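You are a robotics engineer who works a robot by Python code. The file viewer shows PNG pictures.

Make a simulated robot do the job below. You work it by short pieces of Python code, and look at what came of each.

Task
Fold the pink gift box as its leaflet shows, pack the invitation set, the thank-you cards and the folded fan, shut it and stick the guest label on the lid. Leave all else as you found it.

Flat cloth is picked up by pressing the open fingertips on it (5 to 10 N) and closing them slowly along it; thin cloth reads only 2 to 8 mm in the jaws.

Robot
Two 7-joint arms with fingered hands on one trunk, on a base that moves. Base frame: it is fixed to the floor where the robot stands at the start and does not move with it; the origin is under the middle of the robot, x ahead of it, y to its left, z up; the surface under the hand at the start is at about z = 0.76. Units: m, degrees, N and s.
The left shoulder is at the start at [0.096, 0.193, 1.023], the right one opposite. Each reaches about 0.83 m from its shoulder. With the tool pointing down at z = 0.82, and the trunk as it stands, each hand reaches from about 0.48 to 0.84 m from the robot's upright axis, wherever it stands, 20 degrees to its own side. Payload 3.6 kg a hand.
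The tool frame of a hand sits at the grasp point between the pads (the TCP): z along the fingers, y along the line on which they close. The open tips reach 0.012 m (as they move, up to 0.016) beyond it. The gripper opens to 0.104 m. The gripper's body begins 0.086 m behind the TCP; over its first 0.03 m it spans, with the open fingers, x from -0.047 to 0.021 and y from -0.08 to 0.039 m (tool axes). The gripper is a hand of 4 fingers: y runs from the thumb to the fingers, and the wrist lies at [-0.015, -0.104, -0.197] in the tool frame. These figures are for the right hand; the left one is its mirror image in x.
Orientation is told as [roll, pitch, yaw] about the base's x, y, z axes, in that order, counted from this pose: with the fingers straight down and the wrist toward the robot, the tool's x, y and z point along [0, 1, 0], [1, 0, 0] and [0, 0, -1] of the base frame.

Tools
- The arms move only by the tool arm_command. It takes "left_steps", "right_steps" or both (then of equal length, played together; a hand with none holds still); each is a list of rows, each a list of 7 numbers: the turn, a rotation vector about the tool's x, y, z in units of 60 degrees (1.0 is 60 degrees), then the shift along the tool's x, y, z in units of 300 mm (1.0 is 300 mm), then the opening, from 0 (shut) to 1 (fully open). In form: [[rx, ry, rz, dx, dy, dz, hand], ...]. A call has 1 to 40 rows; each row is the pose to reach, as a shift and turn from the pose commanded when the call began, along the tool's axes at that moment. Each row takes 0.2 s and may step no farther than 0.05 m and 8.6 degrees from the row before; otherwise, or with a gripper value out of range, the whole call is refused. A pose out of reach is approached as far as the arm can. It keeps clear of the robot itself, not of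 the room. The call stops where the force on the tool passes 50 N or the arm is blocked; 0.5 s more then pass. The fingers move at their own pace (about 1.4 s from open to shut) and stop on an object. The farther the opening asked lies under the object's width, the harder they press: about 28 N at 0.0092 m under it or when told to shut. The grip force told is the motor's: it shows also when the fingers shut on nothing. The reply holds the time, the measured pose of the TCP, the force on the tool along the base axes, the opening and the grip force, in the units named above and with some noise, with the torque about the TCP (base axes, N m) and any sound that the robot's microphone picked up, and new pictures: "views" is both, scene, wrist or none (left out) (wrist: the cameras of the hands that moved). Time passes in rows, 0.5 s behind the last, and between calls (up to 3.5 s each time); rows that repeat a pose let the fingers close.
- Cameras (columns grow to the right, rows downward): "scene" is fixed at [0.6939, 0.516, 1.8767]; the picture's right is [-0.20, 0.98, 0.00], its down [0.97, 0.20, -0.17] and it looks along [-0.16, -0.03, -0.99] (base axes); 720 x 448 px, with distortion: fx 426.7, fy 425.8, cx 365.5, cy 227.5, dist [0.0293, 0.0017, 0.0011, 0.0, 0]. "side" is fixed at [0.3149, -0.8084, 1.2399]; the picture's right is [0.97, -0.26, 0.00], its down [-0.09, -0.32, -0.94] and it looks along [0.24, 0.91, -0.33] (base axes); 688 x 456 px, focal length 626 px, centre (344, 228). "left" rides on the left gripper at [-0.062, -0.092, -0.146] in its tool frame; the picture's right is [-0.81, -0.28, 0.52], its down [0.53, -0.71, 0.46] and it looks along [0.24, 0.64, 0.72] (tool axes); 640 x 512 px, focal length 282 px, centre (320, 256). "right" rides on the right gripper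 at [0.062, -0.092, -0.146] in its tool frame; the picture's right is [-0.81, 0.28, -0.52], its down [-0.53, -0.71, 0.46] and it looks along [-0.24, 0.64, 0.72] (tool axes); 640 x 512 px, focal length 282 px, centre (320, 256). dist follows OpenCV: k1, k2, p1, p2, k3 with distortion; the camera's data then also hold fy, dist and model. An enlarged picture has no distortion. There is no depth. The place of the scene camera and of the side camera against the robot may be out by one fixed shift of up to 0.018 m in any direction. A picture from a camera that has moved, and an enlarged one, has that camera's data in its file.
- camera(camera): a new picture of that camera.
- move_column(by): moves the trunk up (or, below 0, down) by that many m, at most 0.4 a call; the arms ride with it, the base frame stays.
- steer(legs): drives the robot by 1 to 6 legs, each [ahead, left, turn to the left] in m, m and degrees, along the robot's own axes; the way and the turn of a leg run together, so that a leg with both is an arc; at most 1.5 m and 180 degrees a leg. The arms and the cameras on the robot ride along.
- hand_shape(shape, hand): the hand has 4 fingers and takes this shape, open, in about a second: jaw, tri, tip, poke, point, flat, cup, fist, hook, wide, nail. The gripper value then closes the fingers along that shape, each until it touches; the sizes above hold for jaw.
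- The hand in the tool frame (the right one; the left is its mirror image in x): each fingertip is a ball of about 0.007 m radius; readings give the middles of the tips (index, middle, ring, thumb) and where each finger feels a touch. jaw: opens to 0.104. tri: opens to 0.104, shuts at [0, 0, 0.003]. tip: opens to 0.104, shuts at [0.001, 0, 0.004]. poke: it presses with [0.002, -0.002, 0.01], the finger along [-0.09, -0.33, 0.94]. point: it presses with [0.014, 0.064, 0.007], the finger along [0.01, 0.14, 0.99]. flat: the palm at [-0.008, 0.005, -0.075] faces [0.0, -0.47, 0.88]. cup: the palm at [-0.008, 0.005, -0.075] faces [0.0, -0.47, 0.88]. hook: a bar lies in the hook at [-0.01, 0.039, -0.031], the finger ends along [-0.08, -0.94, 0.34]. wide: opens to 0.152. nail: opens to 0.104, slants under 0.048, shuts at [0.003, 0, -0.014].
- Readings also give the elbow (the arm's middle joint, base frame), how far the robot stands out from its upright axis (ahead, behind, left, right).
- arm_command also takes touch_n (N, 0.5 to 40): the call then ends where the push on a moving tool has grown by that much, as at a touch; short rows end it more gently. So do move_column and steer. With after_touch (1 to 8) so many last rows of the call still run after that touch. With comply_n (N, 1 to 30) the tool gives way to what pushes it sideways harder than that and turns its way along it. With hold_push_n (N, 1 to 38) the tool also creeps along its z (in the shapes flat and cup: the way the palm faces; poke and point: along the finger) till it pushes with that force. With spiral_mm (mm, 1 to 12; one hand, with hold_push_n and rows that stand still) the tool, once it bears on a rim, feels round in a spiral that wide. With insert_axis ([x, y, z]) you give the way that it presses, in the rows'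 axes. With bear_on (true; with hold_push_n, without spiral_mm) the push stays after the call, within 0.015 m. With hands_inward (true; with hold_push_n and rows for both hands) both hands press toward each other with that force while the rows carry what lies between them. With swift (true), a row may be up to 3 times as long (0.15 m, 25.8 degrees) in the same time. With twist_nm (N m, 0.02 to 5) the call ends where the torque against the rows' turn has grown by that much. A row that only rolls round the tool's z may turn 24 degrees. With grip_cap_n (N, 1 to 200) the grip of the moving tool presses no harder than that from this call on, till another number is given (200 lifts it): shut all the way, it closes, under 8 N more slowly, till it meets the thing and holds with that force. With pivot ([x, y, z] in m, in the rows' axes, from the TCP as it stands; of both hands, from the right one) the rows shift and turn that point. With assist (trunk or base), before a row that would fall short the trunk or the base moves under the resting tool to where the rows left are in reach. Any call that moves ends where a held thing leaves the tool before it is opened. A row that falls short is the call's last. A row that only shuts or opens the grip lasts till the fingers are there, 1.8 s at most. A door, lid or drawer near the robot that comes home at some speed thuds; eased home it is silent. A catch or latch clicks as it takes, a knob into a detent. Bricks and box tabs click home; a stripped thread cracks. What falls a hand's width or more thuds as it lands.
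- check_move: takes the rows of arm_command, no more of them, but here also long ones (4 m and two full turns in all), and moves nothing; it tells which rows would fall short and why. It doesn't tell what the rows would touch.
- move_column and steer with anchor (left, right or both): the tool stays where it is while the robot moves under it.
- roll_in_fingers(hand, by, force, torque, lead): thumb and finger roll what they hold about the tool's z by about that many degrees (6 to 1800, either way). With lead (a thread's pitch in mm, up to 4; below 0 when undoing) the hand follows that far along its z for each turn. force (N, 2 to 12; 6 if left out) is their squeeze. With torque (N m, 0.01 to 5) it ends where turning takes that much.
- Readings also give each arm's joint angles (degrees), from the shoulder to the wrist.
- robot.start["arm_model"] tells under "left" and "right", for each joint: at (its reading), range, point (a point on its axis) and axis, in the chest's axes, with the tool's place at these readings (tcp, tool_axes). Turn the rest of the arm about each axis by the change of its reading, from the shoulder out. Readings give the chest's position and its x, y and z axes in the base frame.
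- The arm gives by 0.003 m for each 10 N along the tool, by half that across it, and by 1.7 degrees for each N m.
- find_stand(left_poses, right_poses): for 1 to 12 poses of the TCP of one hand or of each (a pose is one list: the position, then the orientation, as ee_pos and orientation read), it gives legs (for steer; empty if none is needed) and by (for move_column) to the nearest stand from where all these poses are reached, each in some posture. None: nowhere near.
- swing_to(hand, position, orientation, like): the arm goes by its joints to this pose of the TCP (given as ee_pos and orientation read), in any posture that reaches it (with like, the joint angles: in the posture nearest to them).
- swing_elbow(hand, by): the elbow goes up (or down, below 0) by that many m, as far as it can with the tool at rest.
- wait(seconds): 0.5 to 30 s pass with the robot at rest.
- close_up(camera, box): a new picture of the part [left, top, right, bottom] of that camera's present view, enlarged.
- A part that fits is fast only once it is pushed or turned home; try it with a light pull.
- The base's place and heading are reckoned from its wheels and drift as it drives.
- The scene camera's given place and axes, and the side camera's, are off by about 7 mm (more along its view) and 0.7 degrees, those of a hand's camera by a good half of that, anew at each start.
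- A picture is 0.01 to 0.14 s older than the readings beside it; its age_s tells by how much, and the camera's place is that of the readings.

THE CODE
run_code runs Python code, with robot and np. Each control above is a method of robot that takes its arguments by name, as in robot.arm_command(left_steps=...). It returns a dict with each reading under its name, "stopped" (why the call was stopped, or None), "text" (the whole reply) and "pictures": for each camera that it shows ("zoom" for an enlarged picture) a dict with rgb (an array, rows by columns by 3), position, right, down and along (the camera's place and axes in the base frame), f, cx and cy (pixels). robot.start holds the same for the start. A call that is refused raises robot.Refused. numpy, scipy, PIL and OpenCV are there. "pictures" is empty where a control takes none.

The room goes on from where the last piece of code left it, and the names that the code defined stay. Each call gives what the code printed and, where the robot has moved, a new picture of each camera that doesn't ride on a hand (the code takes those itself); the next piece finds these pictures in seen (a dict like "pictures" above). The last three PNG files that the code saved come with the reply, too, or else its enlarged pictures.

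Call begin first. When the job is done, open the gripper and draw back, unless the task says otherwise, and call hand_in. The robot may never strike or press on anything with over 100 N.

Request:
begin()

```text
The code runs in /workdir/runs/start0.
time: 0.0
left_ee_pos: [0.3481, 0.3731, 1.0247]
left_orientation: [-0.1, -0.1, 0.0]
left_force: [0.1, -0.3, 0.0]
left_moment: [0.0, 0.01, 0.0]
left_grip_width: 0.1038
left_gripper_force: 0.1
left_shape: jaw
left_fingertips: [[-0.0065, 0.0583, 0.0032], [0.0108, 0.0588, 0.0042], [0.0274, 0.0595, 0.0001], [0.0003, -0.0591, 0.0021]]
left_joint angles: [14.7, 81.3, 76.8, 128.3, 97.5, -106.5, 31.2]
left_elbow: [0.0961, 0.5051, 1.0037]
right_ee_pos: [0.4143, 0.069, 1.0501]
right_orientation: [-0.1, -0.1, -0.1]
right_force: [0.9, 0.3, 0.3]
right_moment: [-0.03, 0.03, -0.01]
right_grip_width: 0.1036
right_gripper_force: 0.2
right_shape: jaw
right_fingertips: [[0.006, 0.0583, 0.0031], [-0.0111, 0.0595, 0.0043], [-0.0281, 0.0591, 0.0], [0.0006, -0.0596, 0.0019]]
right_joint angles: [151.8, 9.1, -68.5, 108.9, -95.5, 112.2, -83.5]
right_elbow: [0.3754, -0.2141, 1.1645]
trunk travel left (down, up): [-0.25, 0.286]
robot x, y, heading: [-0.0006, 0.0029, 0.0]
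stands out: [0.49, 0.292, 0.57, 0.281]
chest position: [0.0801, -0.0006, 1.0336]
chest axes: [[0.8012, 0.0, -0.5984], [0.0, 1.0, 0.0], [0.5984, 0.0, 0.8012]]
at 0 s; pictures: scene, side
```

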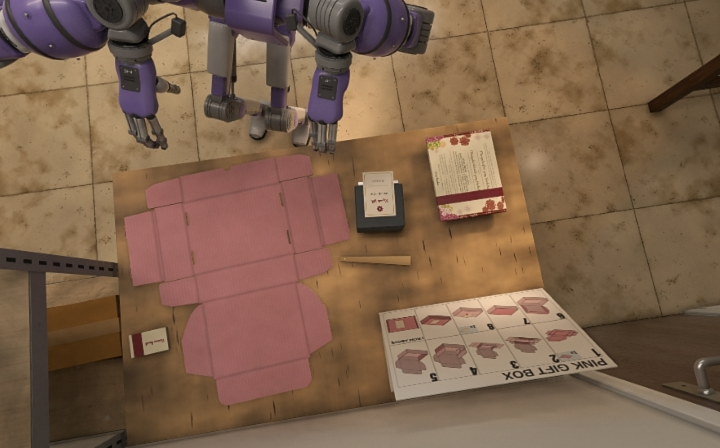

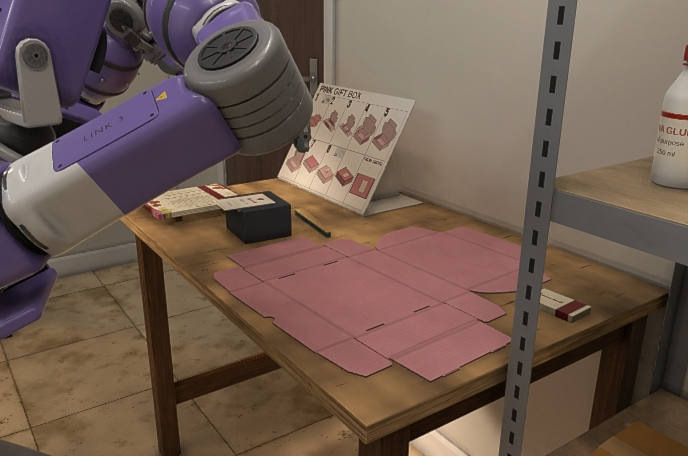

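```python
from PIL import Image
import json, time
def save(p,name):
    Image.fromarray(np.asarray(p['rgb']).astype(np.uint8)).save(name)
r=robot.close_up(camera='scene', box=[370,280,630,410])
p=r['pictures']['zoom']
print({k:(v if k!='rgb' else v.shape) for k,v in p.items()})
Image.fromarray(p['rgb']).rotate(180).save('a.png')
r=robot.close_up(camera='side', box=[270,70,430,230])
save(r['pictures']['zoom'],'b.png')
r=robot.close_up(camera='scene', box=[110,140,370,420])
save(r['pictures']['zoom'],'c.png')
print(r['text'])
print(robot.start.keys())
print(robot.start['arm_model'])
```

```text
{'position': array([0.6939, 0.516 , 1.8767]), 'right': array([-0.2012,  0.9795,  0.    ]), 'down': array([ 0.9657,  0.1984, -0.1674]), 'along': array([-0.164 , -0.0337, -0.9859]), 'f': 1195.7, 'cx': -12.6, 'cy': -102.2, 'age_s': 0.036, 'rgb': (450, 720, 3)}
1.61 times; it has an f, cx and cy of its own
dict_keys(['stopped', 'text', 'time', 'left_ee_pos', 'left_orientation', 'left_force', 'left_moment', 'left_grip_width', 'left_gripper_force', 'left_shape', 'left_fingertips', 'left_joint angles', 'left_elbow', 'right_ee_pos', 'right_orientation', 'right_force', 'right_moment', 'right_grip_width', 'right_gripper_force', 'right_shape', 'right_fingertips', 'right_joint angles', 'right_elbow', 'trunk travel left (down, up)', 'robot x, y, heading', 'stands out', 'chest position', 'chest axes', 'pictures', 'arm_model'])
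{'left': {'at': [14.73, 81.33, 76.83, 128.32, 97.5, -106.47, 31.25], 'range': [[-66.0, 170.0], [-23.0, 147.0], [-147.0, 147.0], [2.0, 144.0], [-164.0, 164.0], [-115.0, 115.0], [-172.0, 172.0]], 'point': [[0.02, 0.1246, 0.0], [0.02, 0.1926, 0.0], [0.0236, 0.2851, -0.0137], [0.0313, 0.5053, -0.0167], [0.0277, 0.4847, 0.0777], [0.0193, 0.3872, 0.2473], [0.0721, 0.3872, 0.232]], 'axis': [[0.0, -1.0, 0.0], [0.9671, 0.0, 0.2543], [-0.0384, -0.9886, 0.1459], [0.999, -0.0344, 0.0298], [0.0429, 0.4978, -0.8662], [-0.1452, -0.8547, -0.4984], [-0.9601, 0.0, 0.2797]], 'slides': [False, False, False, False, False, False, False], 'tcp': [0.221, 0.3723, 0.1518], 'tool_axes': [[0.0001, 1.0, 0.0004], [0.8012, -0.0003, 0.5984], [0.5984, 0.0003, -0.8012]]}, 'right': {'at': [151.75, 9.07, -68.46, 108.85, -95.47, 112.17, -83.54], 'range': [[-66.0, 170.0], [-23.0, 147.0], [-147.0, 147.0], [2.0, 144.0], [-164.0, 164.0], [-115.0, 115.0], [-172.0, 172.0]], 'point': [[0.02, -0.1246, 0.0], [0.02, -0.1926, 0.0], [0.0638, -0.2074, 0.0814], [0.1584, -0.215, 0.2802], [0.1328, -0.1259, 0.3076], [0.0562, 0.0543, 0.3087], [0.109, 0.0543, 0.2933]], 'axis': [[0.0, -1.0, 0.0], [0.8809, 0.0, -0.4733], [0.4674, -0.1576, 0.8699], [-0.8467, -0.3626, 0.3893], [-0.3915, 0.9202, 0.0056], [-0.2779, -0.1125, -0.954], [0.9601, 0.0001, -0.2797]], 'slides': [False, False, False, False, False, False, False], 'tcp': [0.2579, 0.0693, 0.2132], 'tool_axes': [[-0.0001, 1.0, 0.0001], [0.8012, 0.0, 0.5984], [0.5984, 0.0001, -0.8012]]}}
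at 0 s; pictures: a.png, b.png, c.png
```

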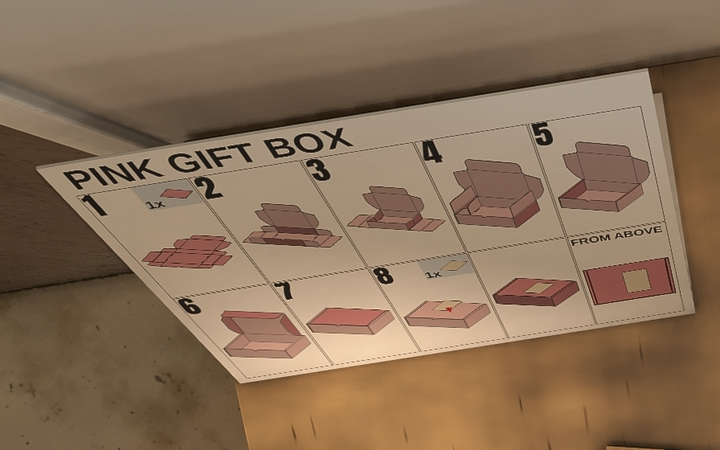

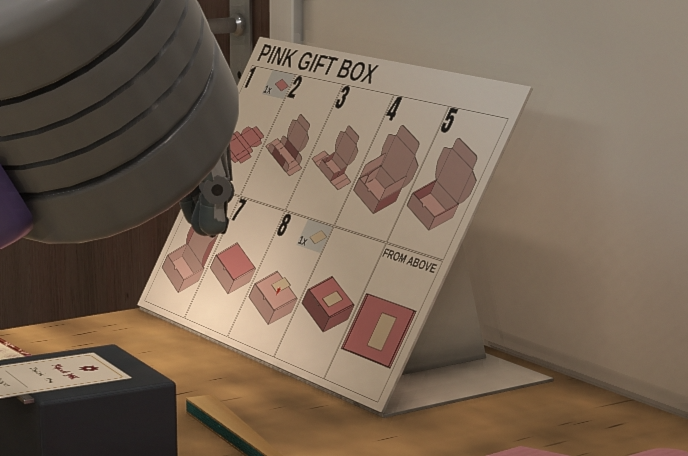

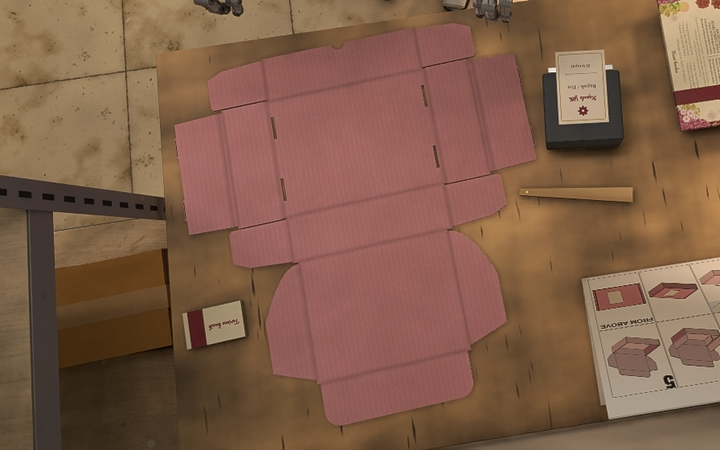

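```python
import cv2
def zoom(cam,box):
    return robot.close_up(camera=cam, box=box)['pictures']['zoom']
a=zoom('scene',[500,320,600,382]); Image.fromarray(a['rgb']).rotate(180).resize((1080,675),Image.LANCZOS).save('a.png')
a=zoom('scene',[385,325,485,387]); Image.fromarray(a['rgb']).rotate(180).resize((1080,675),Image.LANCZOS).save('b.png')
a=zoom('side',[305,90,415,163]); Image.fromarray(a['rgb']).resize((1032,684),Image.LANCZOS).save('c.png')
```

```text
at 0 s; pictures: a.png, b.png, c.png
```

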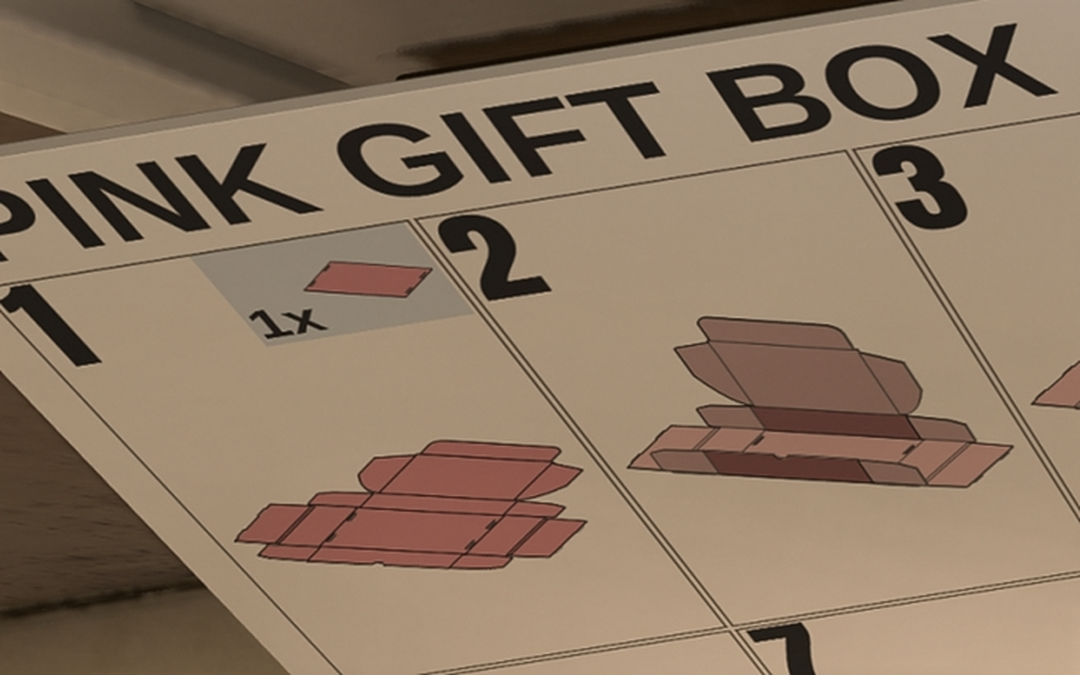

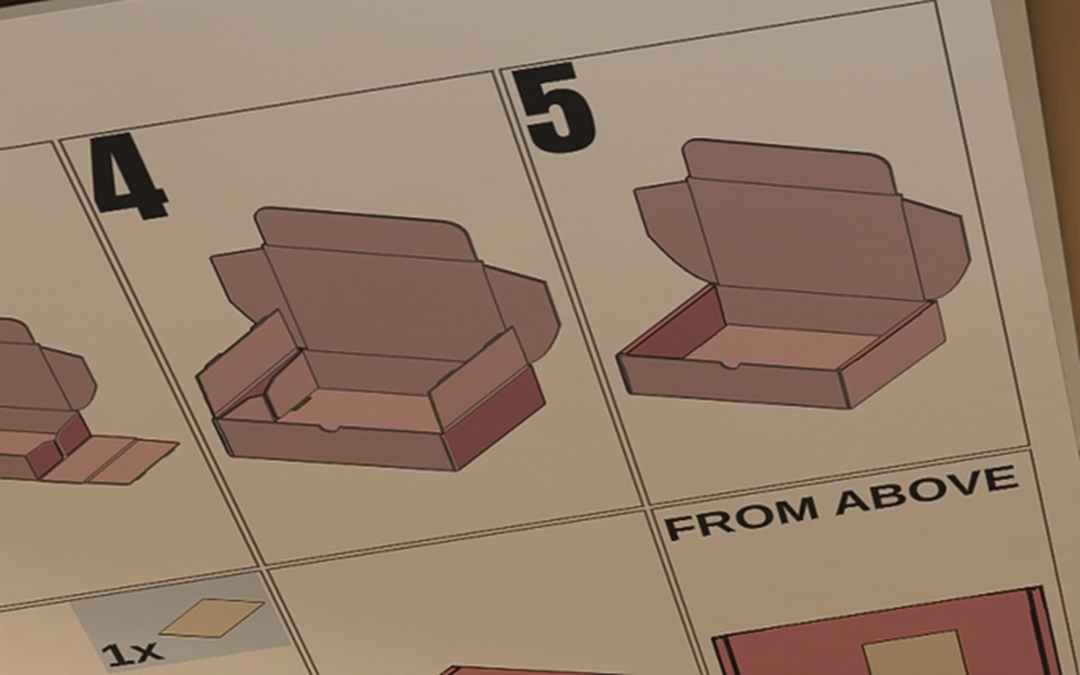

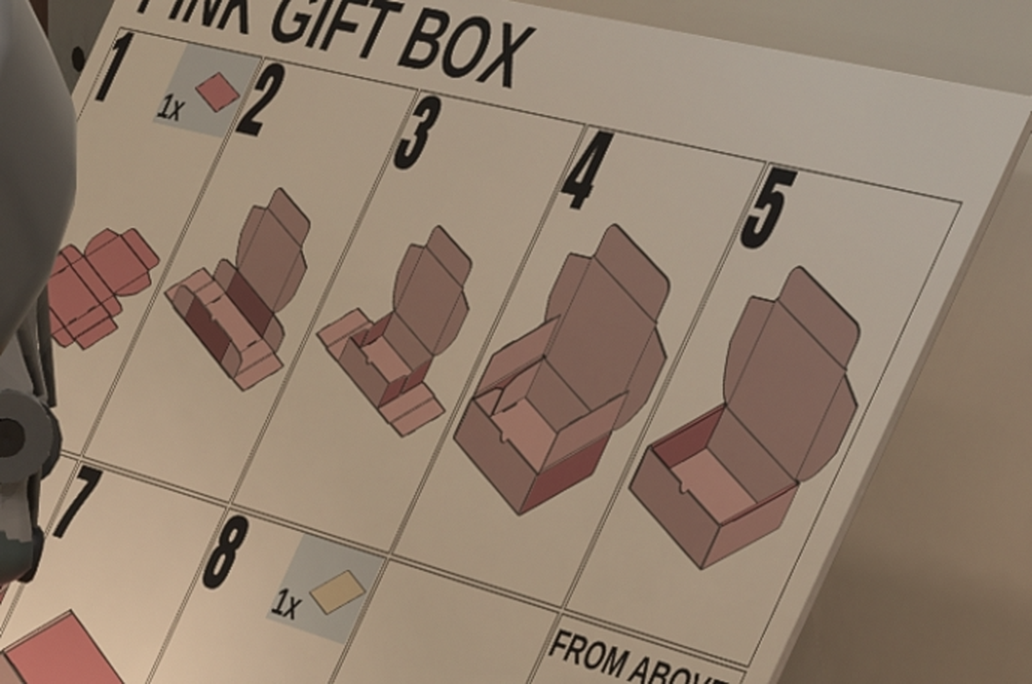

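```python
a=zoom('scene',[470,280,570,342]); Image.fromarray(a['rgb']).rotate(180).resize((1080,675),Image.LANCZOS).save('a.png')
a=zoom('scene',[380,290,480,352]); Image.fromarray(a['rgb']).rotate(180).resize((1080,675),Image.LANCZOS).save('b.png')
a=zoom('scene',[330,120,530,280]); Image.fromarray(a['rgb']).rotate(180).resize((1080,675),Image.LANCZOS).save('c.png')
```

```text
at 0 s; pictures: a.png, b.png, c.png
```

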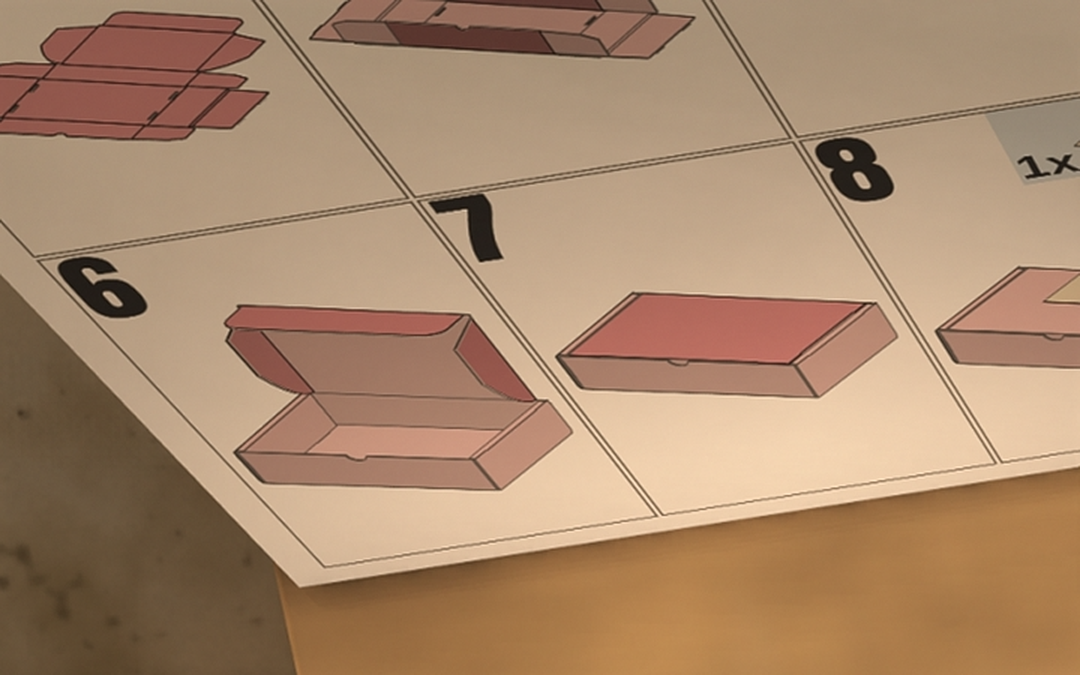

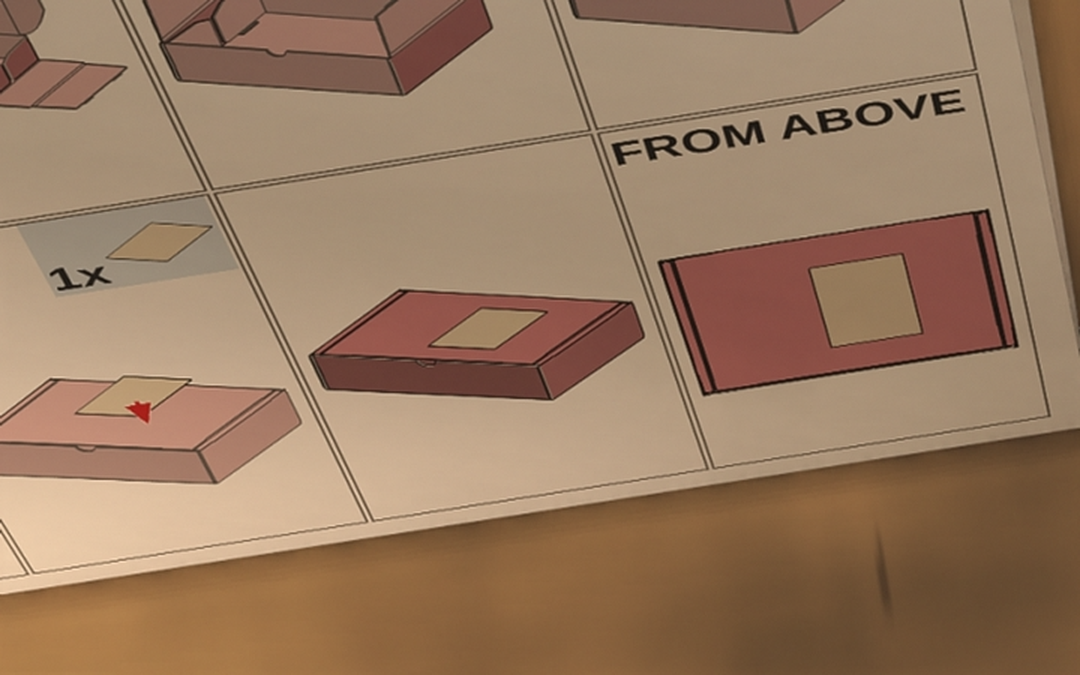

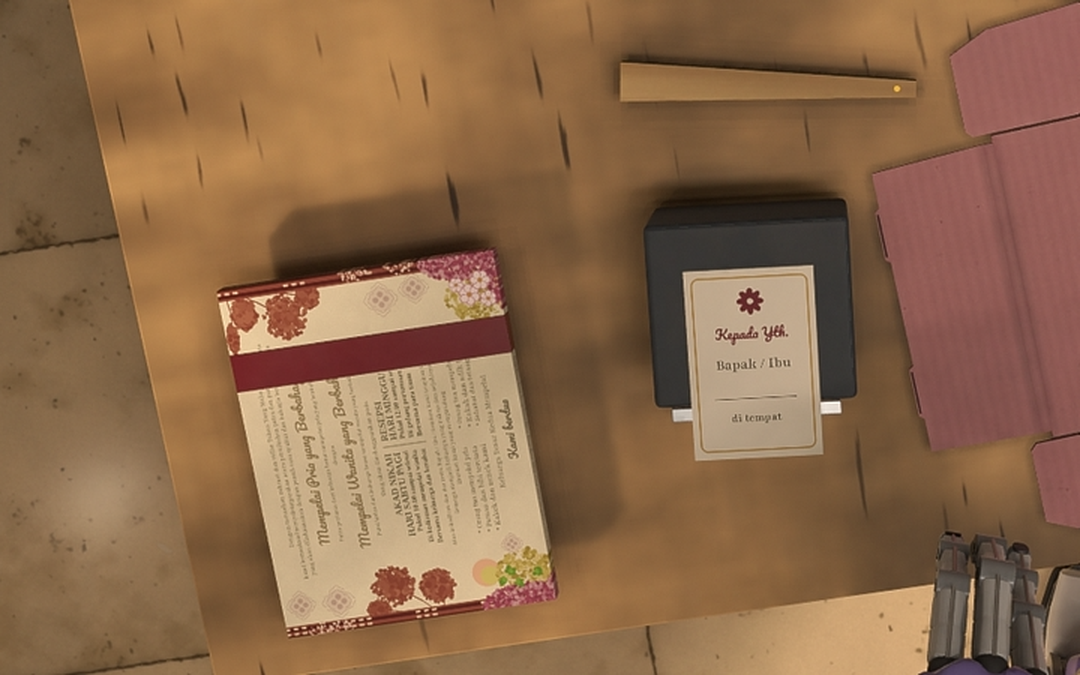

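```python
from scipy.spatial.transform import Rotation as Rot
def proj(p,P):
    P=np.atleast_2d(np.asarray(P,float))-np.asarray(p['position'])
    x=P@np.asarray(p['right']); y=P@np.asarray(p['down']); z=P@np.asarray(p['along'])
    x=x/z;y=y/z
    if p.get('dist') is not None:
        k1,k2,p1,p2,k3=p['dist']; r2=x*x+y*y; c=1+k1*r2+k2*r2**2+k3*r2**3
        x,y=x*c+2*p1*x*y+p2*(r2+2*x*x), y*c+p1*(r2+2*y*y)+2*p2*x*y
    return np.stack([p['f']*x+p['cx'], p.get('fy',p['f'])*y+p['cy']],1)
def ray(p,u,v):
    x=(u-p['cx'])/p['f']; y=(v-p['cy'])/p.get('fy',p['f'])
    if p.get('dist') is not None:
        x0,y0=x,y
        k1,k2,p1,p2,k3=p['dist']
        for _ in range(10):
            r2=x*x+y*y; c=1+k1*r2+k2*r2**2+k3*r2**3
            x=(x0-(2*p1*x*y+p2*(r2+2*x*x)))/c; y=(y0-(p1*(r2+2*y*y)+2*p2*x*y))/c
    d=x*np.asarray(p['right'])+y*np.asarray(p['down'])+np.asarray(p['along'])
    return np.asarray(p['position'],float), d/np.linalg.norm(d)
def unproj(p,u,v,z):
    o,d=ray(p,u,v); return o+d*(z-o[2])/d[2]
def tri(obs):
    A=np.zeros((3,3));b=np.zeros(3)
    rs=[ray(*o) for o in obs]
    for o,d in rs:
        M=np.eye(3)-np.outer(d,d);A+=M;b+=M@o
    X=np.linalg.solve(A,b)
    return X,[np.linalg.norm(np.cross(X-o,d)) for o,d in rs]
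def ortho(p,x0,x1,y0,y1,z,res=0.0007,grid=0.05,name=None):
    # robot's view: x up, y left
    xs=np.arange(x1,x0,-res); ys=np.arange(y1,y0,-res)
    X,Y=np.meshgrid(xs,ys,indexing='ij')
    uv=proj(p,np.stack([X.ravel(),Y.ravel(),np.full(X.size,z)],1)).astype(np.float32)
    im=cv2.remap(np.asarray(p['rgb']),uv[:,0].reshape(X.shape),uv[:,1].reshape(X.shape),cv2.INTER_CUBIC)
    im=np.ascontiguousarray(im)
    if grid:
        ov=im.copy()
        for g in np.arange(np.ceil(x0/grid)*grid,x1,grid):
            r=int(round((x1-g)/res)); cv2.line(ov,(0,r),(im.shape[1],r),(0,255,255),1); cv2.putText(im,'%.2f'%g,(2,r-2),0,0.4,(255,255,0),1)
        for g in np.arange(np.ceil(y0/grid)*grid,y1,grid):
            c=int(round((y1-g)/res)); cv2.line(ov,(c,0),(c,im.shape[0]),(0,255,255),1); cv2.putText(im,'%.2f'%g,(c+2,12),0,0.4,(255,255,0),1)
        im=(0.8*im+0.2*ov).astype(np.uint8)
    if name: Image.fromarray(im).save(name)
    return im
s0=robot.camera(camera='scene')['pictures']['scene']
print({k:v for k,v in s0.items() if k!='rgb'})
ortho(s0,0.35,1.2,-0.3,1.0,0.76,res=0.0012,grid=0.1,name='a.png')
z1=zoom('scene',[110,140,370,420])
ortho(z1,0.4,1.15,-0.25,0.45,0.76,res=0.0007,name='b.png')
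sd=robot.camera(camera='side')['pictures']['side']
ortho(sd,0.4,1.15,-0.25,0.45,0.76,res=0.0007,name='c.png');
```

```text
{'position': array([0.6939, 0.516 , 1.8767]), 'right': array([-0.2012,  0.9795,  0.    ]), 'down': array([ 0.9657,  0.1984, -0.1674]), 'along': array([-0.164 , -0.0337, -0.9859]), 'f': 426.7, 'cx': 365.5, 'cy': 227.5, 'fy': 425.8, 'dist': array([0.0293, 0.0017, 0.0011, 0.    , 0.    ]), 'model': 'radial', 'age_s': 0.036}
at 0 s; pictures: a.png, b.png, c.png
```

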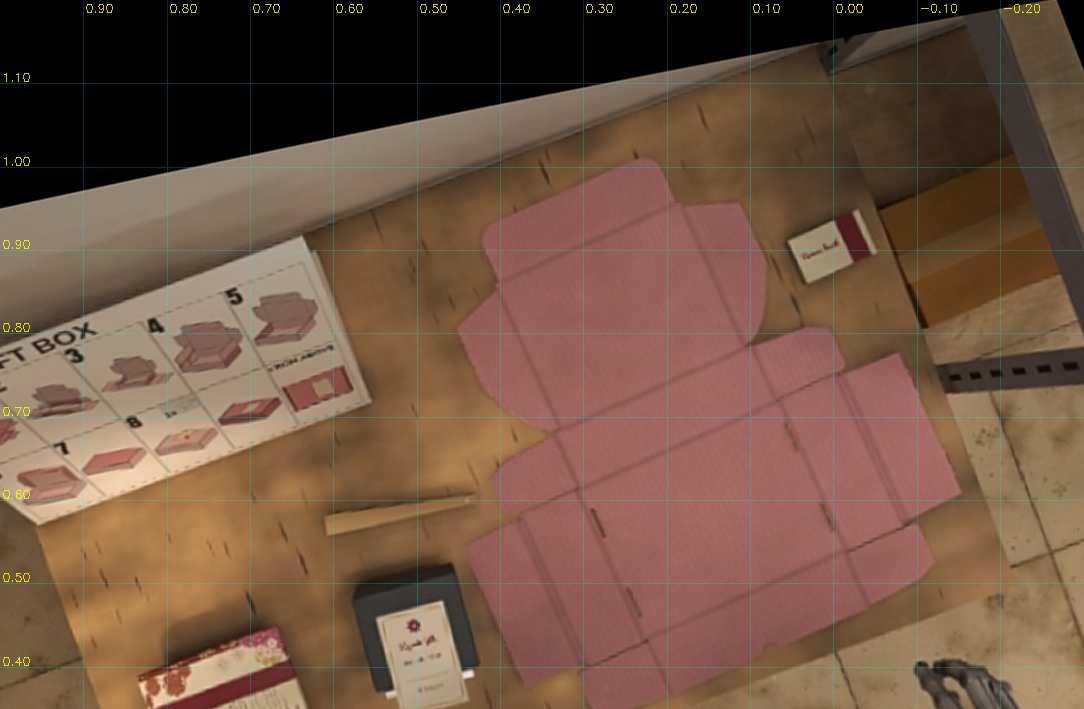

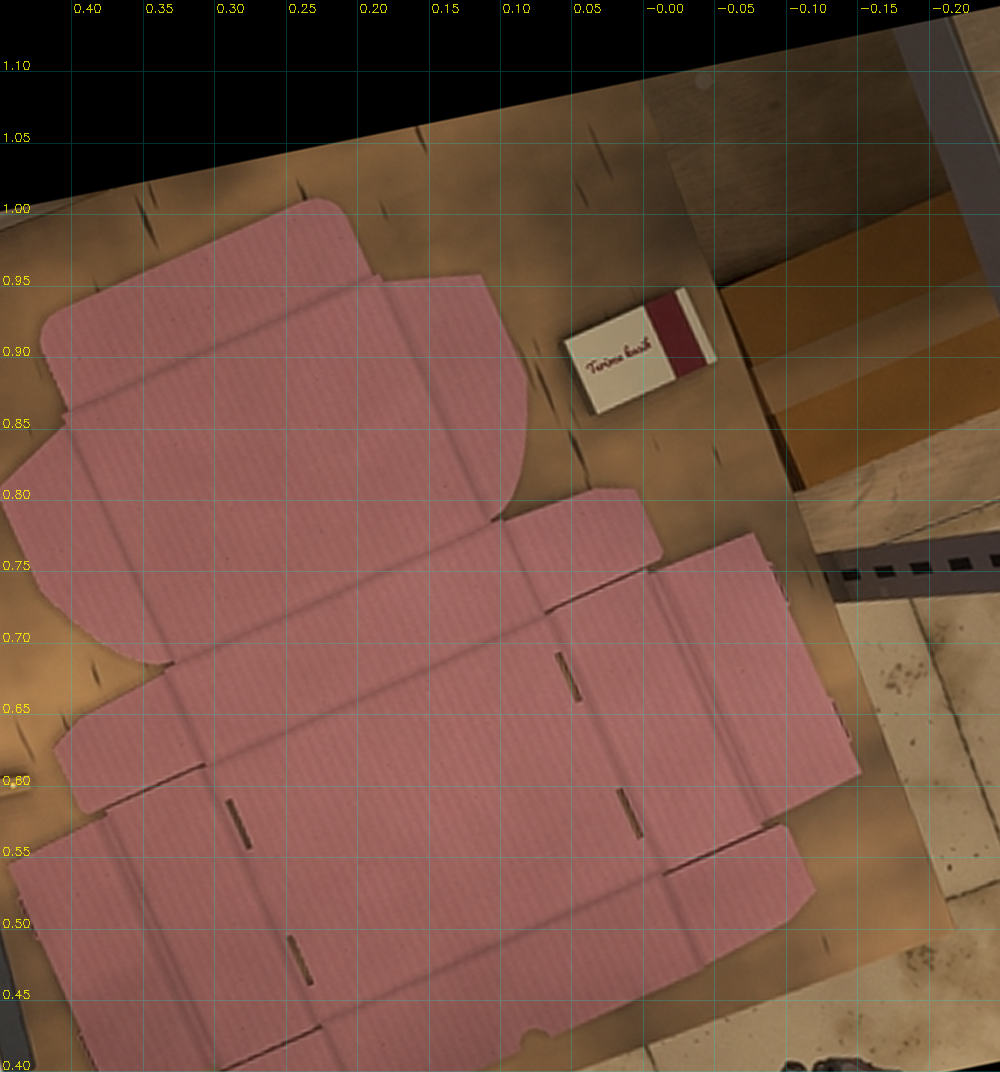

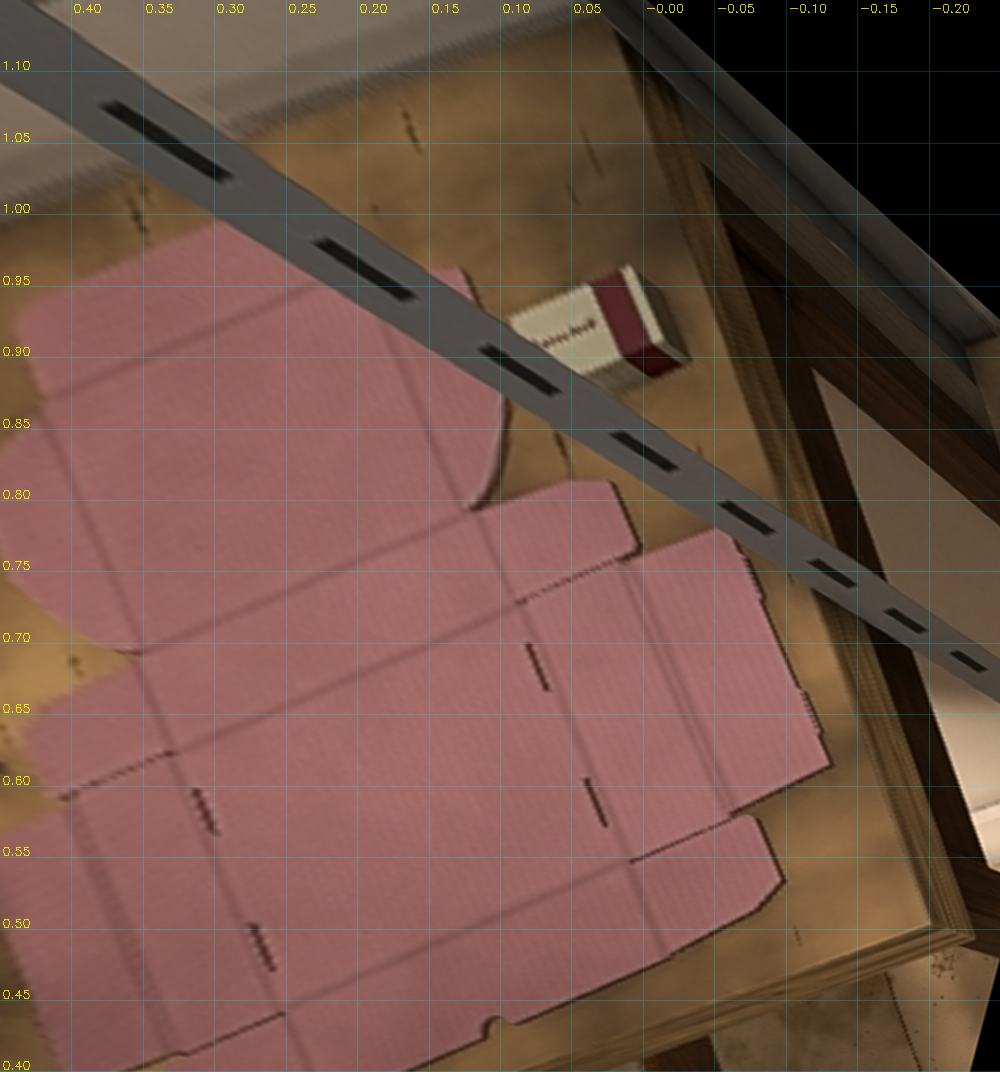

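```python
l=robot.camera(camera='left')['pictures']['left']; save(l,'a.png')
r=robot.camera(camera='right')['pictures']['right']; save(r,'b.png')
print({k:v for k,v in l.items() if k!='rgb'})
a=zoom('side',[120,150,330,290]); save(a,'c.png')
```

```text
{'position': array([0.2575, 0.3114, 1.1716]), 'right': array([-0.2742, -0.8104, -0.5177]), 'down': array([-0.7134,  0.5324, -0.4555]), 'along': array([ 0.6448,  0.2444, -0.7242]), 'f': 281.7, 'cx': 320.0, 'cy': 256.0, 'age_s': 0.042}
at 0 s; pictures: a.png, b.png, c.png
```

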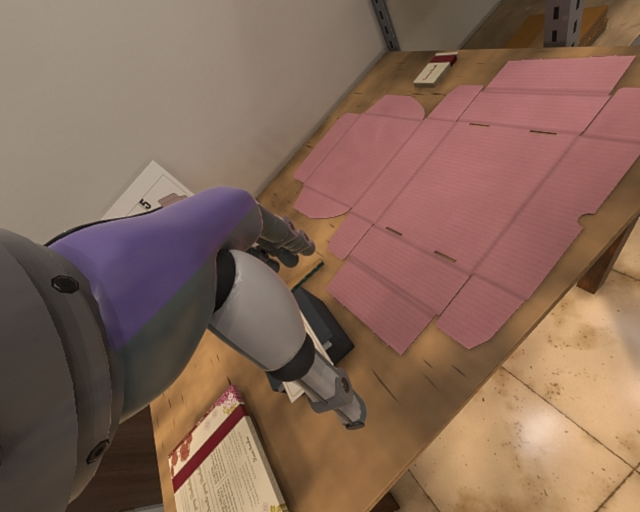

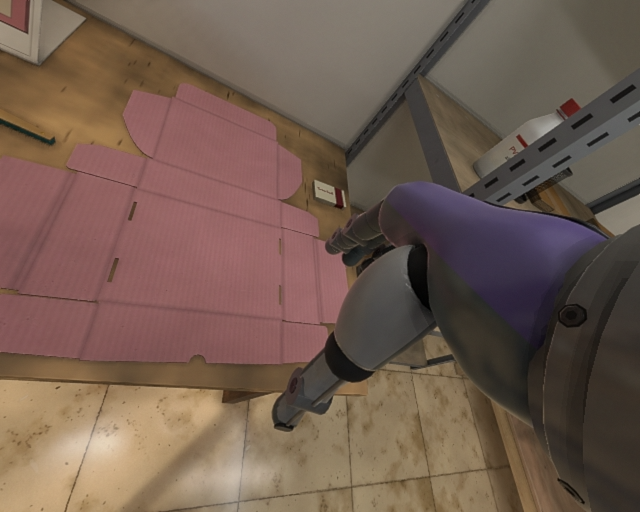

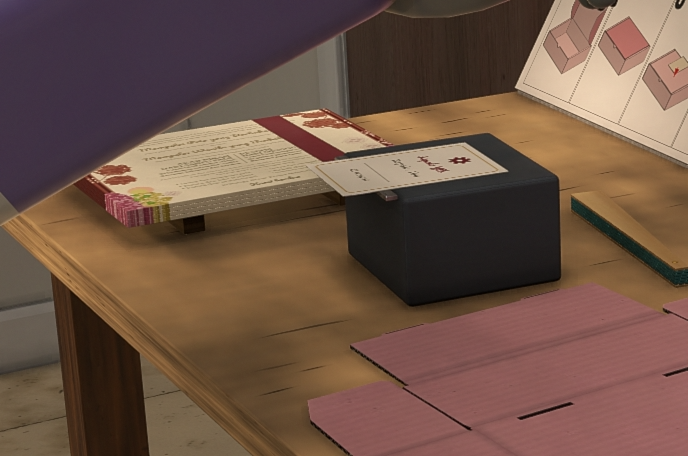

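```python
a=zoom('side',[300,310,415,386]); save(a,'a.png')
a=zoom('side',[400,310,515,386]); save(a,'b.png')
a=zoom('side',[480,260,600,340]); save(a,'c.png')
```

```text
at 0 s; pictures: a.png, b.png, c.png
```

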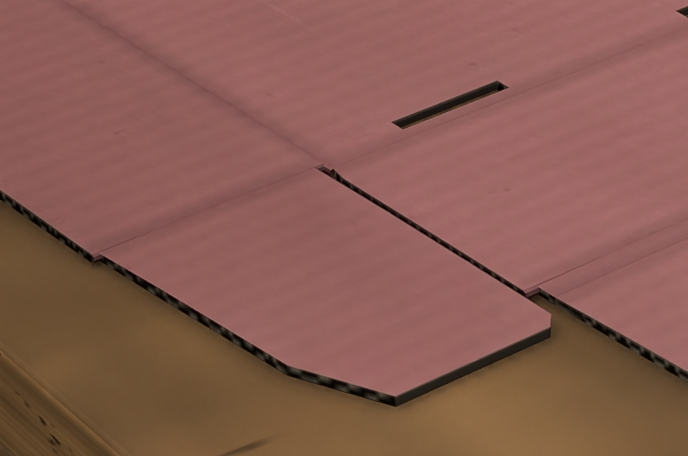

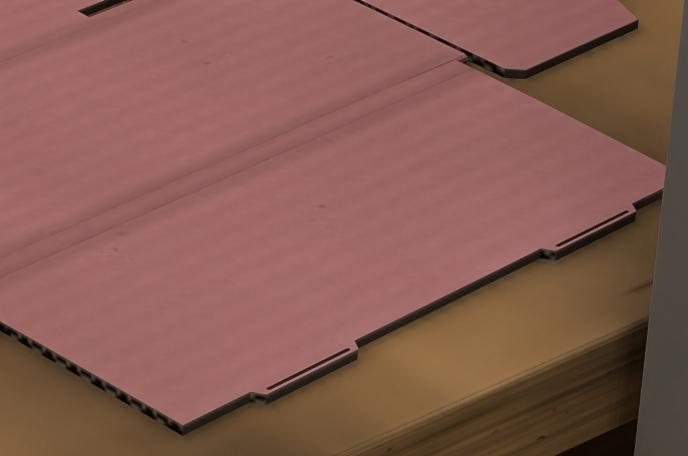

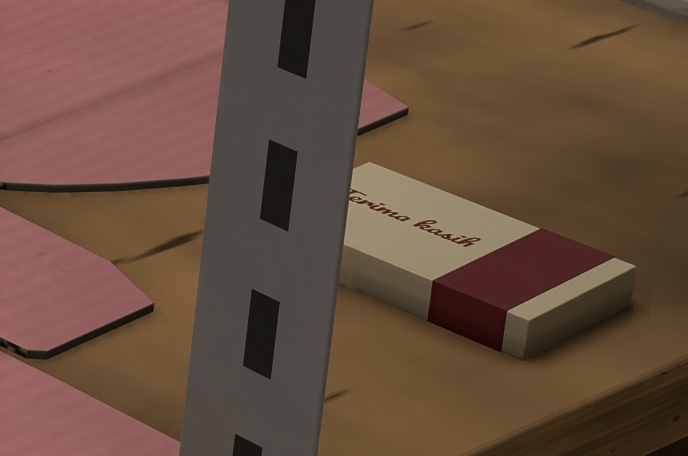

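```python
src = r'''
import numpy as np, cv2, json, time
from PIL import Image
from scipy.spatial.transform import Rotation as Rot, Slerp
from scipy.optimize import least_squares
np.set_printoptions(precision=4,suppress=True,linewidth=160)
RREF=np.array([[0,1,0],[1,0,0],[0,0,-1.]]).T
def Rof(o): return Rot.from_euler('xyz',o,degrees=True).as_matrix()@RREF
def Oof(R): return Rot.from_matrix(R@RREF.T).as_euler('xyz',degrees=True)
def Rax(a,d):
    a=np.asarray(a,float); return Rot.from_rotvec(a/np.linalg.norm(a)*np.radians(d)).as_matrix()
EX,EY,EZ=np.eye(3)
AM=robot.start['arm_model']
def fk_chest(h,q,full=False):
    m=AM[h]; R=np.eye(3); t=np.zeros(3); pts=[]; axs=[]
    for i in range(7):
        a=np.array(m['axis'][i]); a=a/np.linalg.norm(a); p=np.array(m['point'][i])
        pts.append(R@p+t); axs.append(R@a)
        th=np.radians(q[i]-m['at'][i]); K=np.array([[0,-a[2],a[1]],[a[2],0,-a[0]],[-a[1],a[0],0]])
        Ri=np.eye(3)+np.sin(th)*K+(1-np.cos(th))*K@K
        t=t+R@(p-Ri@p); R=R@Ri
    P=R@np.array(m['tcp'])+t; Rt=R@np.array(m['tool_axes']).T
    return (P,Rt,np.array(pts),np.array(axs)) if full else (P,Rt)
def chest(): return np.array(S['chest position']), np.array(S['chest axes']).T
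def fk(h,q,ch=None):
    c,Rc=ch or chest(); P,R,pts,ax=fk_chest(h,q,True); return c+Rc@P, Rc@R, c+pts@Rc.T
def ik(h,P,R,q0,ch=None,margin=3,it=60):
    c,Rc=ch or chest(); Pc=Rc.T@(np.asarray(P)-c); Rt=Rc.T@R
    rg=np.array(AM[h]['range']); lo=rg[:,0]+margin; hi=rg[:,1]-margin
    q=np.clip(np.array(q0,float),lo,hi)
    for k in range(it):
        p,r,pts,ax=fk_chest(h,q,True)
        e=np.r_[Pc-p,0.3*Rot.from_matrix(Rt@r.T).as_rotvec()]
        if np.linalg.norm(e)<3e-4: break
        J=np.vstack([np.cross(ax,p-pts).T,0.3*ax.T])
        free=np.ones(7,bool)
        for _ in range(3):
            Jf=J*free; dq=np.degrees(Jf.T@np.linalg.solve(Jf@Jf.T+1e-4*np.eye(6),e))
            bad=((q<=lo)&(dq<0))|((q>=hi)&(dq>0))
            if not bad.any(): break
            free&=~bad
        dq*=min(1,20/max(1e-9,np.abs(dq).max())); q=np.clip(q+dq,lo,hi)
    return q,np.linalg.norm(e)
def iks(h,P,R,n=20,ch=None,margin=3):
    rg=np.array(AM[h]['range']); rs=np.random.RandomState(0); out=[]
    for i in range(n):
        q,e=ik(h,P,R,rg[:,0]+rs.rand(7)*(rg[:,1]-rg[:,0]),ch,margin)
        if e<1e-3: out.append(q)
    return out
def jm(h,q):
    rg=np.array(AM[h]['range']); return np.minimum(q-rg[:,0],rg[:,1]-q).min()
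'''
open('lib1.py','w').write(src); exec(src)
S=dict(robot.start)
for h in ('left','right'):
    P,R,pts=fk(h,S[h+'_joint angles']); print(P,Oof(R)); print(pts)
for x in (0.35,0.4,0.45,0.5,0.6,0.7,0.8):
    for y in (0,-0.15,-0.3):
        so=iks('right',[x,y,0.77],Rof([0,0,0]),n=12)
        b=max(so,key=lambda q:jm('right',q)) if so else None
        print(x,y,len(so), None if b is None else (b.round(0),fk('right',b)[2][3].round(2)))
```

```text
[0.3479 0.3719 1.0226] [ 0.0127  0.086  -0.0298]
[[0.0961 0.124  1.0216]
 [0.0961 0.192  1.0216]
 [0.0908 0.2845 1.0085]
 [0.0951 0.5047 1.0013]
 [0.1488 0.4842 1.0791]
 [0.2438 0.3868 1.22  ]
 [0.2768 0.3868 1.1761]]
[0.4144 0.0684 1.0502] [-0.0289 -0.0928 -0.0594]
[[ 0.0961 -0.1252  1.0216]
 [ 0.0961 -0.1932  1.0216]
 [ 0.1799 -0.208   1.0607]
 [ 0.3746 -0.2158  1.1635]
 [ 0.3704 -0.1266  1.2007]
 [ 0.3097  0.0536  1.2472]
 [ 0.3428  0.0536  1.2034]]
0.35 0 0 None
0.35 -0.15 0 None
0.35 -0.3 0 None
0.4 0 4 (array([ 112.,   23.,  -90.,  137., -139.,  109.,  -74.]), array([ 0.38, -0.29,  0.95]))
0.4 -0.15 0 None
0.4 -0.3 0 None
0.45 0 4 (array([ 106.,   25.,  -82.,  129., -143.,  105.,  -88.]), array([ 0.37, -0.3 ,  0.92]))
0.45 -0.15 4 (array([  73.,   48.,  -43.,  141.,   32., -101.,   62.]), array([ 0.25, -0.41,  0.85]))
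0.45 -0.3 6 (array([ 39.,  41.,  11., 135.,  40., -97.,  22.]), array([ 0.13, -0.4 ,  0.79]))
0.5 0 4 (array([ 103.,   25.,  -76.,  120., -145.,  101.,  -98.]), array([ 0.37, -0.3 ,  0.91]))
0.5 -0.15 6 (array([  84.,   49.,  -53.,  130., -143.,   93., -118.]), array([ 0.27, -0.41,  0.88]))
0.5 -0.3 7 (array([ 49.,  49.,  -2., 125.,  42., -89.,  27.]), array([ 0.17, -0.43,  0.83]))
0.6 0 6 (array([ 102.,   19.,  -68.,   97., -147.,   91., -114.]), array([ 0.38, -0.27,  0.9 ]))
0.6 -0.15 8 (array([  89.,   39.,  -50.,  107., -144.,   87., -131.]), array([ 0.31, -0.37,  0.88]))
0.6 -0.3 8 (array([ 73.,  48., -24., 103.,  43., -81.,  25.]), array([ 0.25, -0.42,  0.86]))
0.7 0 6 (array([ 105.,    9.,  -62.,   67., -148.,   78., -131.]), array([ 0.39, -0.21,  0.92]))
0.7 -0.15 4 (array([  97.,   26.,  -49.,   78., -144.,   77., -144.]), array([ 0.36, -0.31,  0.9 ]))
0.7 -0.3 10 (array([ 90.,  36., -32.,  73.,  41., -74.,  14.]), array([ 0.32, -0.36,  0.89]))
0.8 0 0 None
0.8 -0.15 6 (array([115.,  -6.,  28.,  16., -27., -55.,  -2.]), array([ 0.41, -0.17,  0.98]))
0.8 -0.3 0 None
at 0 s; pictures: none, as the robot has not moved
```

```python
src2 = r'''
CMD={}; GRIP={'left':1.0,'right':1.0}
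def meas(h): return np.array(S[h+'_ee_pos'],float), Rof(S[h+'_orientation'])
def sync(hs=('left','right')):
    for h in ([hs] if isinstance(hs,str) else hs): CMD[h]=meas(h)
def upd(r):
    for k,v in r.items():
        if k not in ('pictures',): S[k]=v
    return r
def rows_for(h,poses):
    P0,R0=CMD[h]; out=[]
    for P,R,g in poses:
        out.append([float(x) for x in np.r_[np.degrees(Rot.from_matrix(R0.T@R).as_rotvec())/60,R0.T@(np.asarray(P)-P0)/0.3,g]])
    return out
def nsteps(A,B,step,astep):
    return int(max(1,np.ceil(np.linalg.norm(np.asarray(B[0])-A[0])/step-1e-6),np.ceil(np.degrees(Rot.from_matrix(A[1].T@B[1]).magnitude())/astep-1e-6)))
def interp(A,B,n,g0,g1=None):
    if g1 is None: g1=g0
    rv=Rot.from_matrix(A[1].T@B[1]).as_rotvec()
    return [(np.asarray(A[0])+(np.asarray(B[0])-A[0])*k/n, A[1]@Rot.from_rotvec(rv*k/n).as_matrix(), g0+(g1-g0)*k/n) for k in range(1,n+1)]
def play(left=None,right=None,quiet=False,**kw):
    d={h:list(p) for h,p in (('left',left),('right',right)) if p}
    n=max(len(p) for p in d.values())
    for h in d: d[h]=d[h]+[d[h][-1]]*(n-len(d[h]))
    nch=int(np.ceil(n/40)); L=int(np.ceil(n/nch))
    for i in range(0,n,L):
        a={h+'_steps':rows_for(h,p[i:i+L]) for h,p in d.items()}
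        r=upd(robot.arm_command(**a,**kw))
        bad=False
        for h,p in d.items():
            last=p[i:i+L][-1]; GRIP[h]=last[2]; m=meas(h)
            err=np.linalg.norm(m[0]-last[0]); aerr=np.degrees(Rot.from_matrix(m[1].T@last[1]).magnitude())
            if r['stopped'] or err>0.012 or aerr>6 or 'hold_push_n' in kw or 'comply_n' in kw:
                CMD[h]=m
                if (err>0.012 or aerr>6) and not r['stopped'] and 'hold_push_n' not in kw: print('  !!',h,'off by %.4f m %.1f deg'%(err,aerr)); bad=True
            else: CMD[h]=(np.array(last[0]),np.array(last[1]))
        ex=extra(r)
        if ex: print('  >>',ex)
        if r['stopped']: print('  stopped:',r['stopped'])
        if r['stopped'] or bad: break
    r['bad']=bad
    if not quiet:
        for h in d: st(h)
    return r
STD=('time','left_','right_','trunk travel','robot x','stands out','chest ')
def extra(r):
    o=[l for l in r['text'].split('\n') if l.strip() and (not l.startswith(STD) or 'touch' in l.split(':')[0] or 'feel' in l.split(':')[0])]
    return ' | '.join(o)
def path(h,wps,step=0.03,astep=6,g=None,start=None):
    A=start or CMD[h]; gg=GRIP[h] if g is None else g; out=[]
    for w in wps:
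        B=(np.asarray(w[0],float), A[1] if w[1] is None else w[1])
        g1=w[2] if len(w)>2 else gg
        out+=interp(A,B,nsteps(A,B,step,astep),gg,g1); A=B; gg=g1
    return out
def go(h,P=None,R=None,g=None,step=0.03,astep=6,hold=0,**kw):
    ps=path(h,[(CMD[h][0] if P is None else P,R)],step,astep,g); ps+=[ps[-1]]*hold
    return play(**{h:ps},**kw)
def grip(h,g,n=2,**kw):
    return play(**{h:[(CMD[h][0],CMD[h][1],g)]*n},**kw)
def shape(h,s):
    r=upd(robot.hand_shape(shape=s,hand=h)); GRIP[h]=1.0
    ex=extra(r)
    if ex: print('  >>',ex)
    return r
def swing(h,P,R,like=None):
    kw={} if like is None else {'like':[float(x) for x in like]}
    r=upd(robot.swing_to(hand=h,position=[float(x) for x in P],orientation=[float(x) for x in Oof(R)],**kw)); sync(h)
    if r['stopped']: print('stopped',r['stopped'])
    ex=extra(r)
    if ex: print('  >>',ex)
    st(h); return r
def wait(t=1.0):
    r=upd(robot.wait(seconds=t)); ex=extra(r)
    if ex: print('  >>',ex)
    return r
def cam(c): return robot.camera(camera=c)['pictures'][c]
def st(h):
    print(h,'pos',S[h+'_ee_pos'],'ori',S[h+'_orientation'],'F',S[h+'_force'],'w',S[h+'_grip_width'],'gf',S[h+'_gripper_force'],'q',np.round(S[h+'_joint angles']).astype(int).tolist())
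def chk(h,poses):
    r=robot.check_move(**{h+'_steps':rows_for(h,poses)}); return r['text']
'''
open('lib2.py','w').write(src2); exec(src2)
r=upd(robot.steer(legs=[[-0.03,-0.118,0],[0,0,24]])); sync()
print(r['text'])
```

```text
time: 3.0
left_ee_pos: [0.1395, 0.3607, 1.0242]
left_orientation: [0.0, 0.0, 23.6]
left_force: [-0.3, 0.5, 0.5]
left_moment: [-0.01, 0.02, -0.03]
left_grip_width: 0.1038
left_gripper_force: 0.1
left_shape: jaw
left_fingertips: [[-0.0065, 0.0583, 0.0032], [0.0108, 0.0588, 0.0042], [0.0274, 0.0595, 0.0001], [0.0003, -0.0591, 0.0021]]
left_joint angles: [14.8, 81.3, 76.8, 128.3, 97.5, -106.5, 31.2]
left_elbow: [-0.1472, 0.3821, 1.0037]
right_ee_pos: [0.3217, 0.1094, 1.0514]
right_orientation: [0.0, 0.0, 23.6]
right_force: [0.2, 0.2, 0.1]
right_moment: [0.0, 0.01, -0.01]
right_grip_width: 0.1036
right_gripper_force: 0.0
right_shape: jaw
right_fingertips: [[0.006, 0.0583, 0.0031], [-0.0111, 0.0595, 0.0043], [-0.0281, 0.0591, 0.0], [0.0006, -0.0596, 0.0019]]
right_joint angles: [151.8, 9.1, -68.5, 108.8, -95.5, 112.2, -83.5]
right_elbow: [0.4002, -0.1669, 1.1656]
trunk travel left (down, up): [-0.25, 0.286]
robot x, y, heading: [-0.034, -0.1218, 23.7]
stands out: [0.49, 0.292, 0.57, 0.281]
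chest position: [0.042, -0.0878, 1.0332]
chest axes: [[0.7342, 0.3206, -0.5985], [-0.4001, 0.9165, 0.0001], [0.5485, 0.2394, 0.8011]]
at 3 s; pictures: scene, side
```

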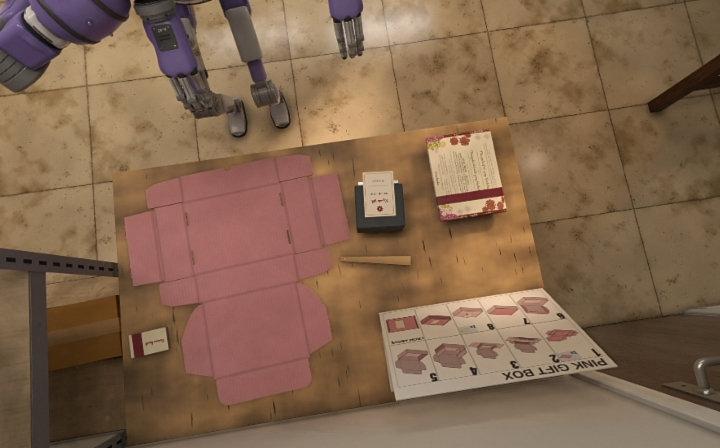

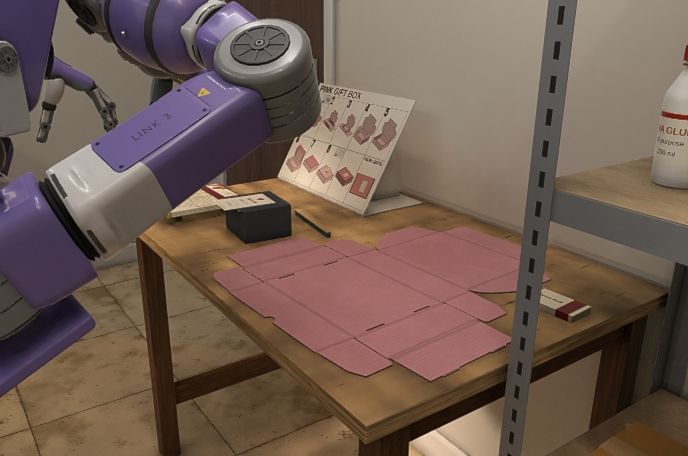

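```python
YAW=24.0; RW=Rax(EZ,YAW); OW=np.array([0.577,0.150,0.0])
def W(u,v,z): return OW+RW@np.array([u,v,z])
def toW(P): return (np.asarray(P)-OW)@RW
def RWo(r,p,y): return RW@Rof([r,p,y])
r=upd(robot.move_column(by=0.08)); sync(); print(r['text'])
for h,v in (('right',-0.12),('left',0.17)):
    print(chk(h,path(h,[(W(-0.1,v,1.0),RWo(0,0,0))])))
```

```text
time: 4.6
left_ee_pos: [0.1398, 0.3602, 1.1033]
left_orientation: [0.0, 0.2, 23.6]
left_force: [0.2, 0.7, 0.1]
left_moment: [0.02, 0.02, 0.01]
left_grip_width: 0.1038
left_gripper_force: 0.1
left_shape: jaw
left_fingertips: [[-0.0065, 0.0583, 0.0032], [0.0108, 0.0588, 0.0042], [0.0274, 0.0595, 0.0001], [0.0003, -0.0591, 0.0021]]
left_joint angles: [36.5, 81.8, 51.1, 126.2, 95.1, -108.4, 31.4]
left_elbow: [-0.1408, 0.3827, 1.0793]
right_ee_pos: [0.3213, 0.1093, 1.1287]
right_orientation: [0.0, 0.1, 23.6]
right_force: [0.9, 0.3, 0.3]
right_moment: [-0.01, -0.02, 0.0]
right_grip_width: 0.1036
right_gripper_force: 0.1
right_shape: jaw
right_fingertips: [[0.006, 0.0583, 0.0031], [-0.0111, 0.0595, 0.0043], [-0.0281, 0.0591, 0.0], [0.0006, -0.0596, 0.0019]]
right_joint angles: [148.1, 9.6, -69.7, 106.5, -96.2, 110.6, -86.3]
right_elbow: [0.3859, -0.1791, 1.2424]
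trunk travel left (down, up): [-0.33, 0.206]
robot x, y, heading: [-0.034, -0.1218, 23.7]
stands out: [0.49, 0.278, 0.572, 0.281]
chest position: [0.0289, -0.0942, 1.1091]
chest axes: [[0.7709, 0.3369, -0.5405], [-0.4005, 0.9163, -0.0001], [0.4952, 0.2165, 0.8413]]
every row is in reach
right fingertips at the last pose, as now bent (base frame): [[0.585, 0.029, 1.0], [0.593, 0.013, 0.999], [0.6, -0.002, 1.003], [0.481, -0.024, 1.001]]
every row is in reach
left fingertips at the last pose, as now bent (base frame): [[0.472, 0.283, 0.999], [0.466, 0.299, 0.998], [0.46, 0.315, 1.002], [0.362, 0.241, 0.999]]
at 5 s; pictures: scene, side
```

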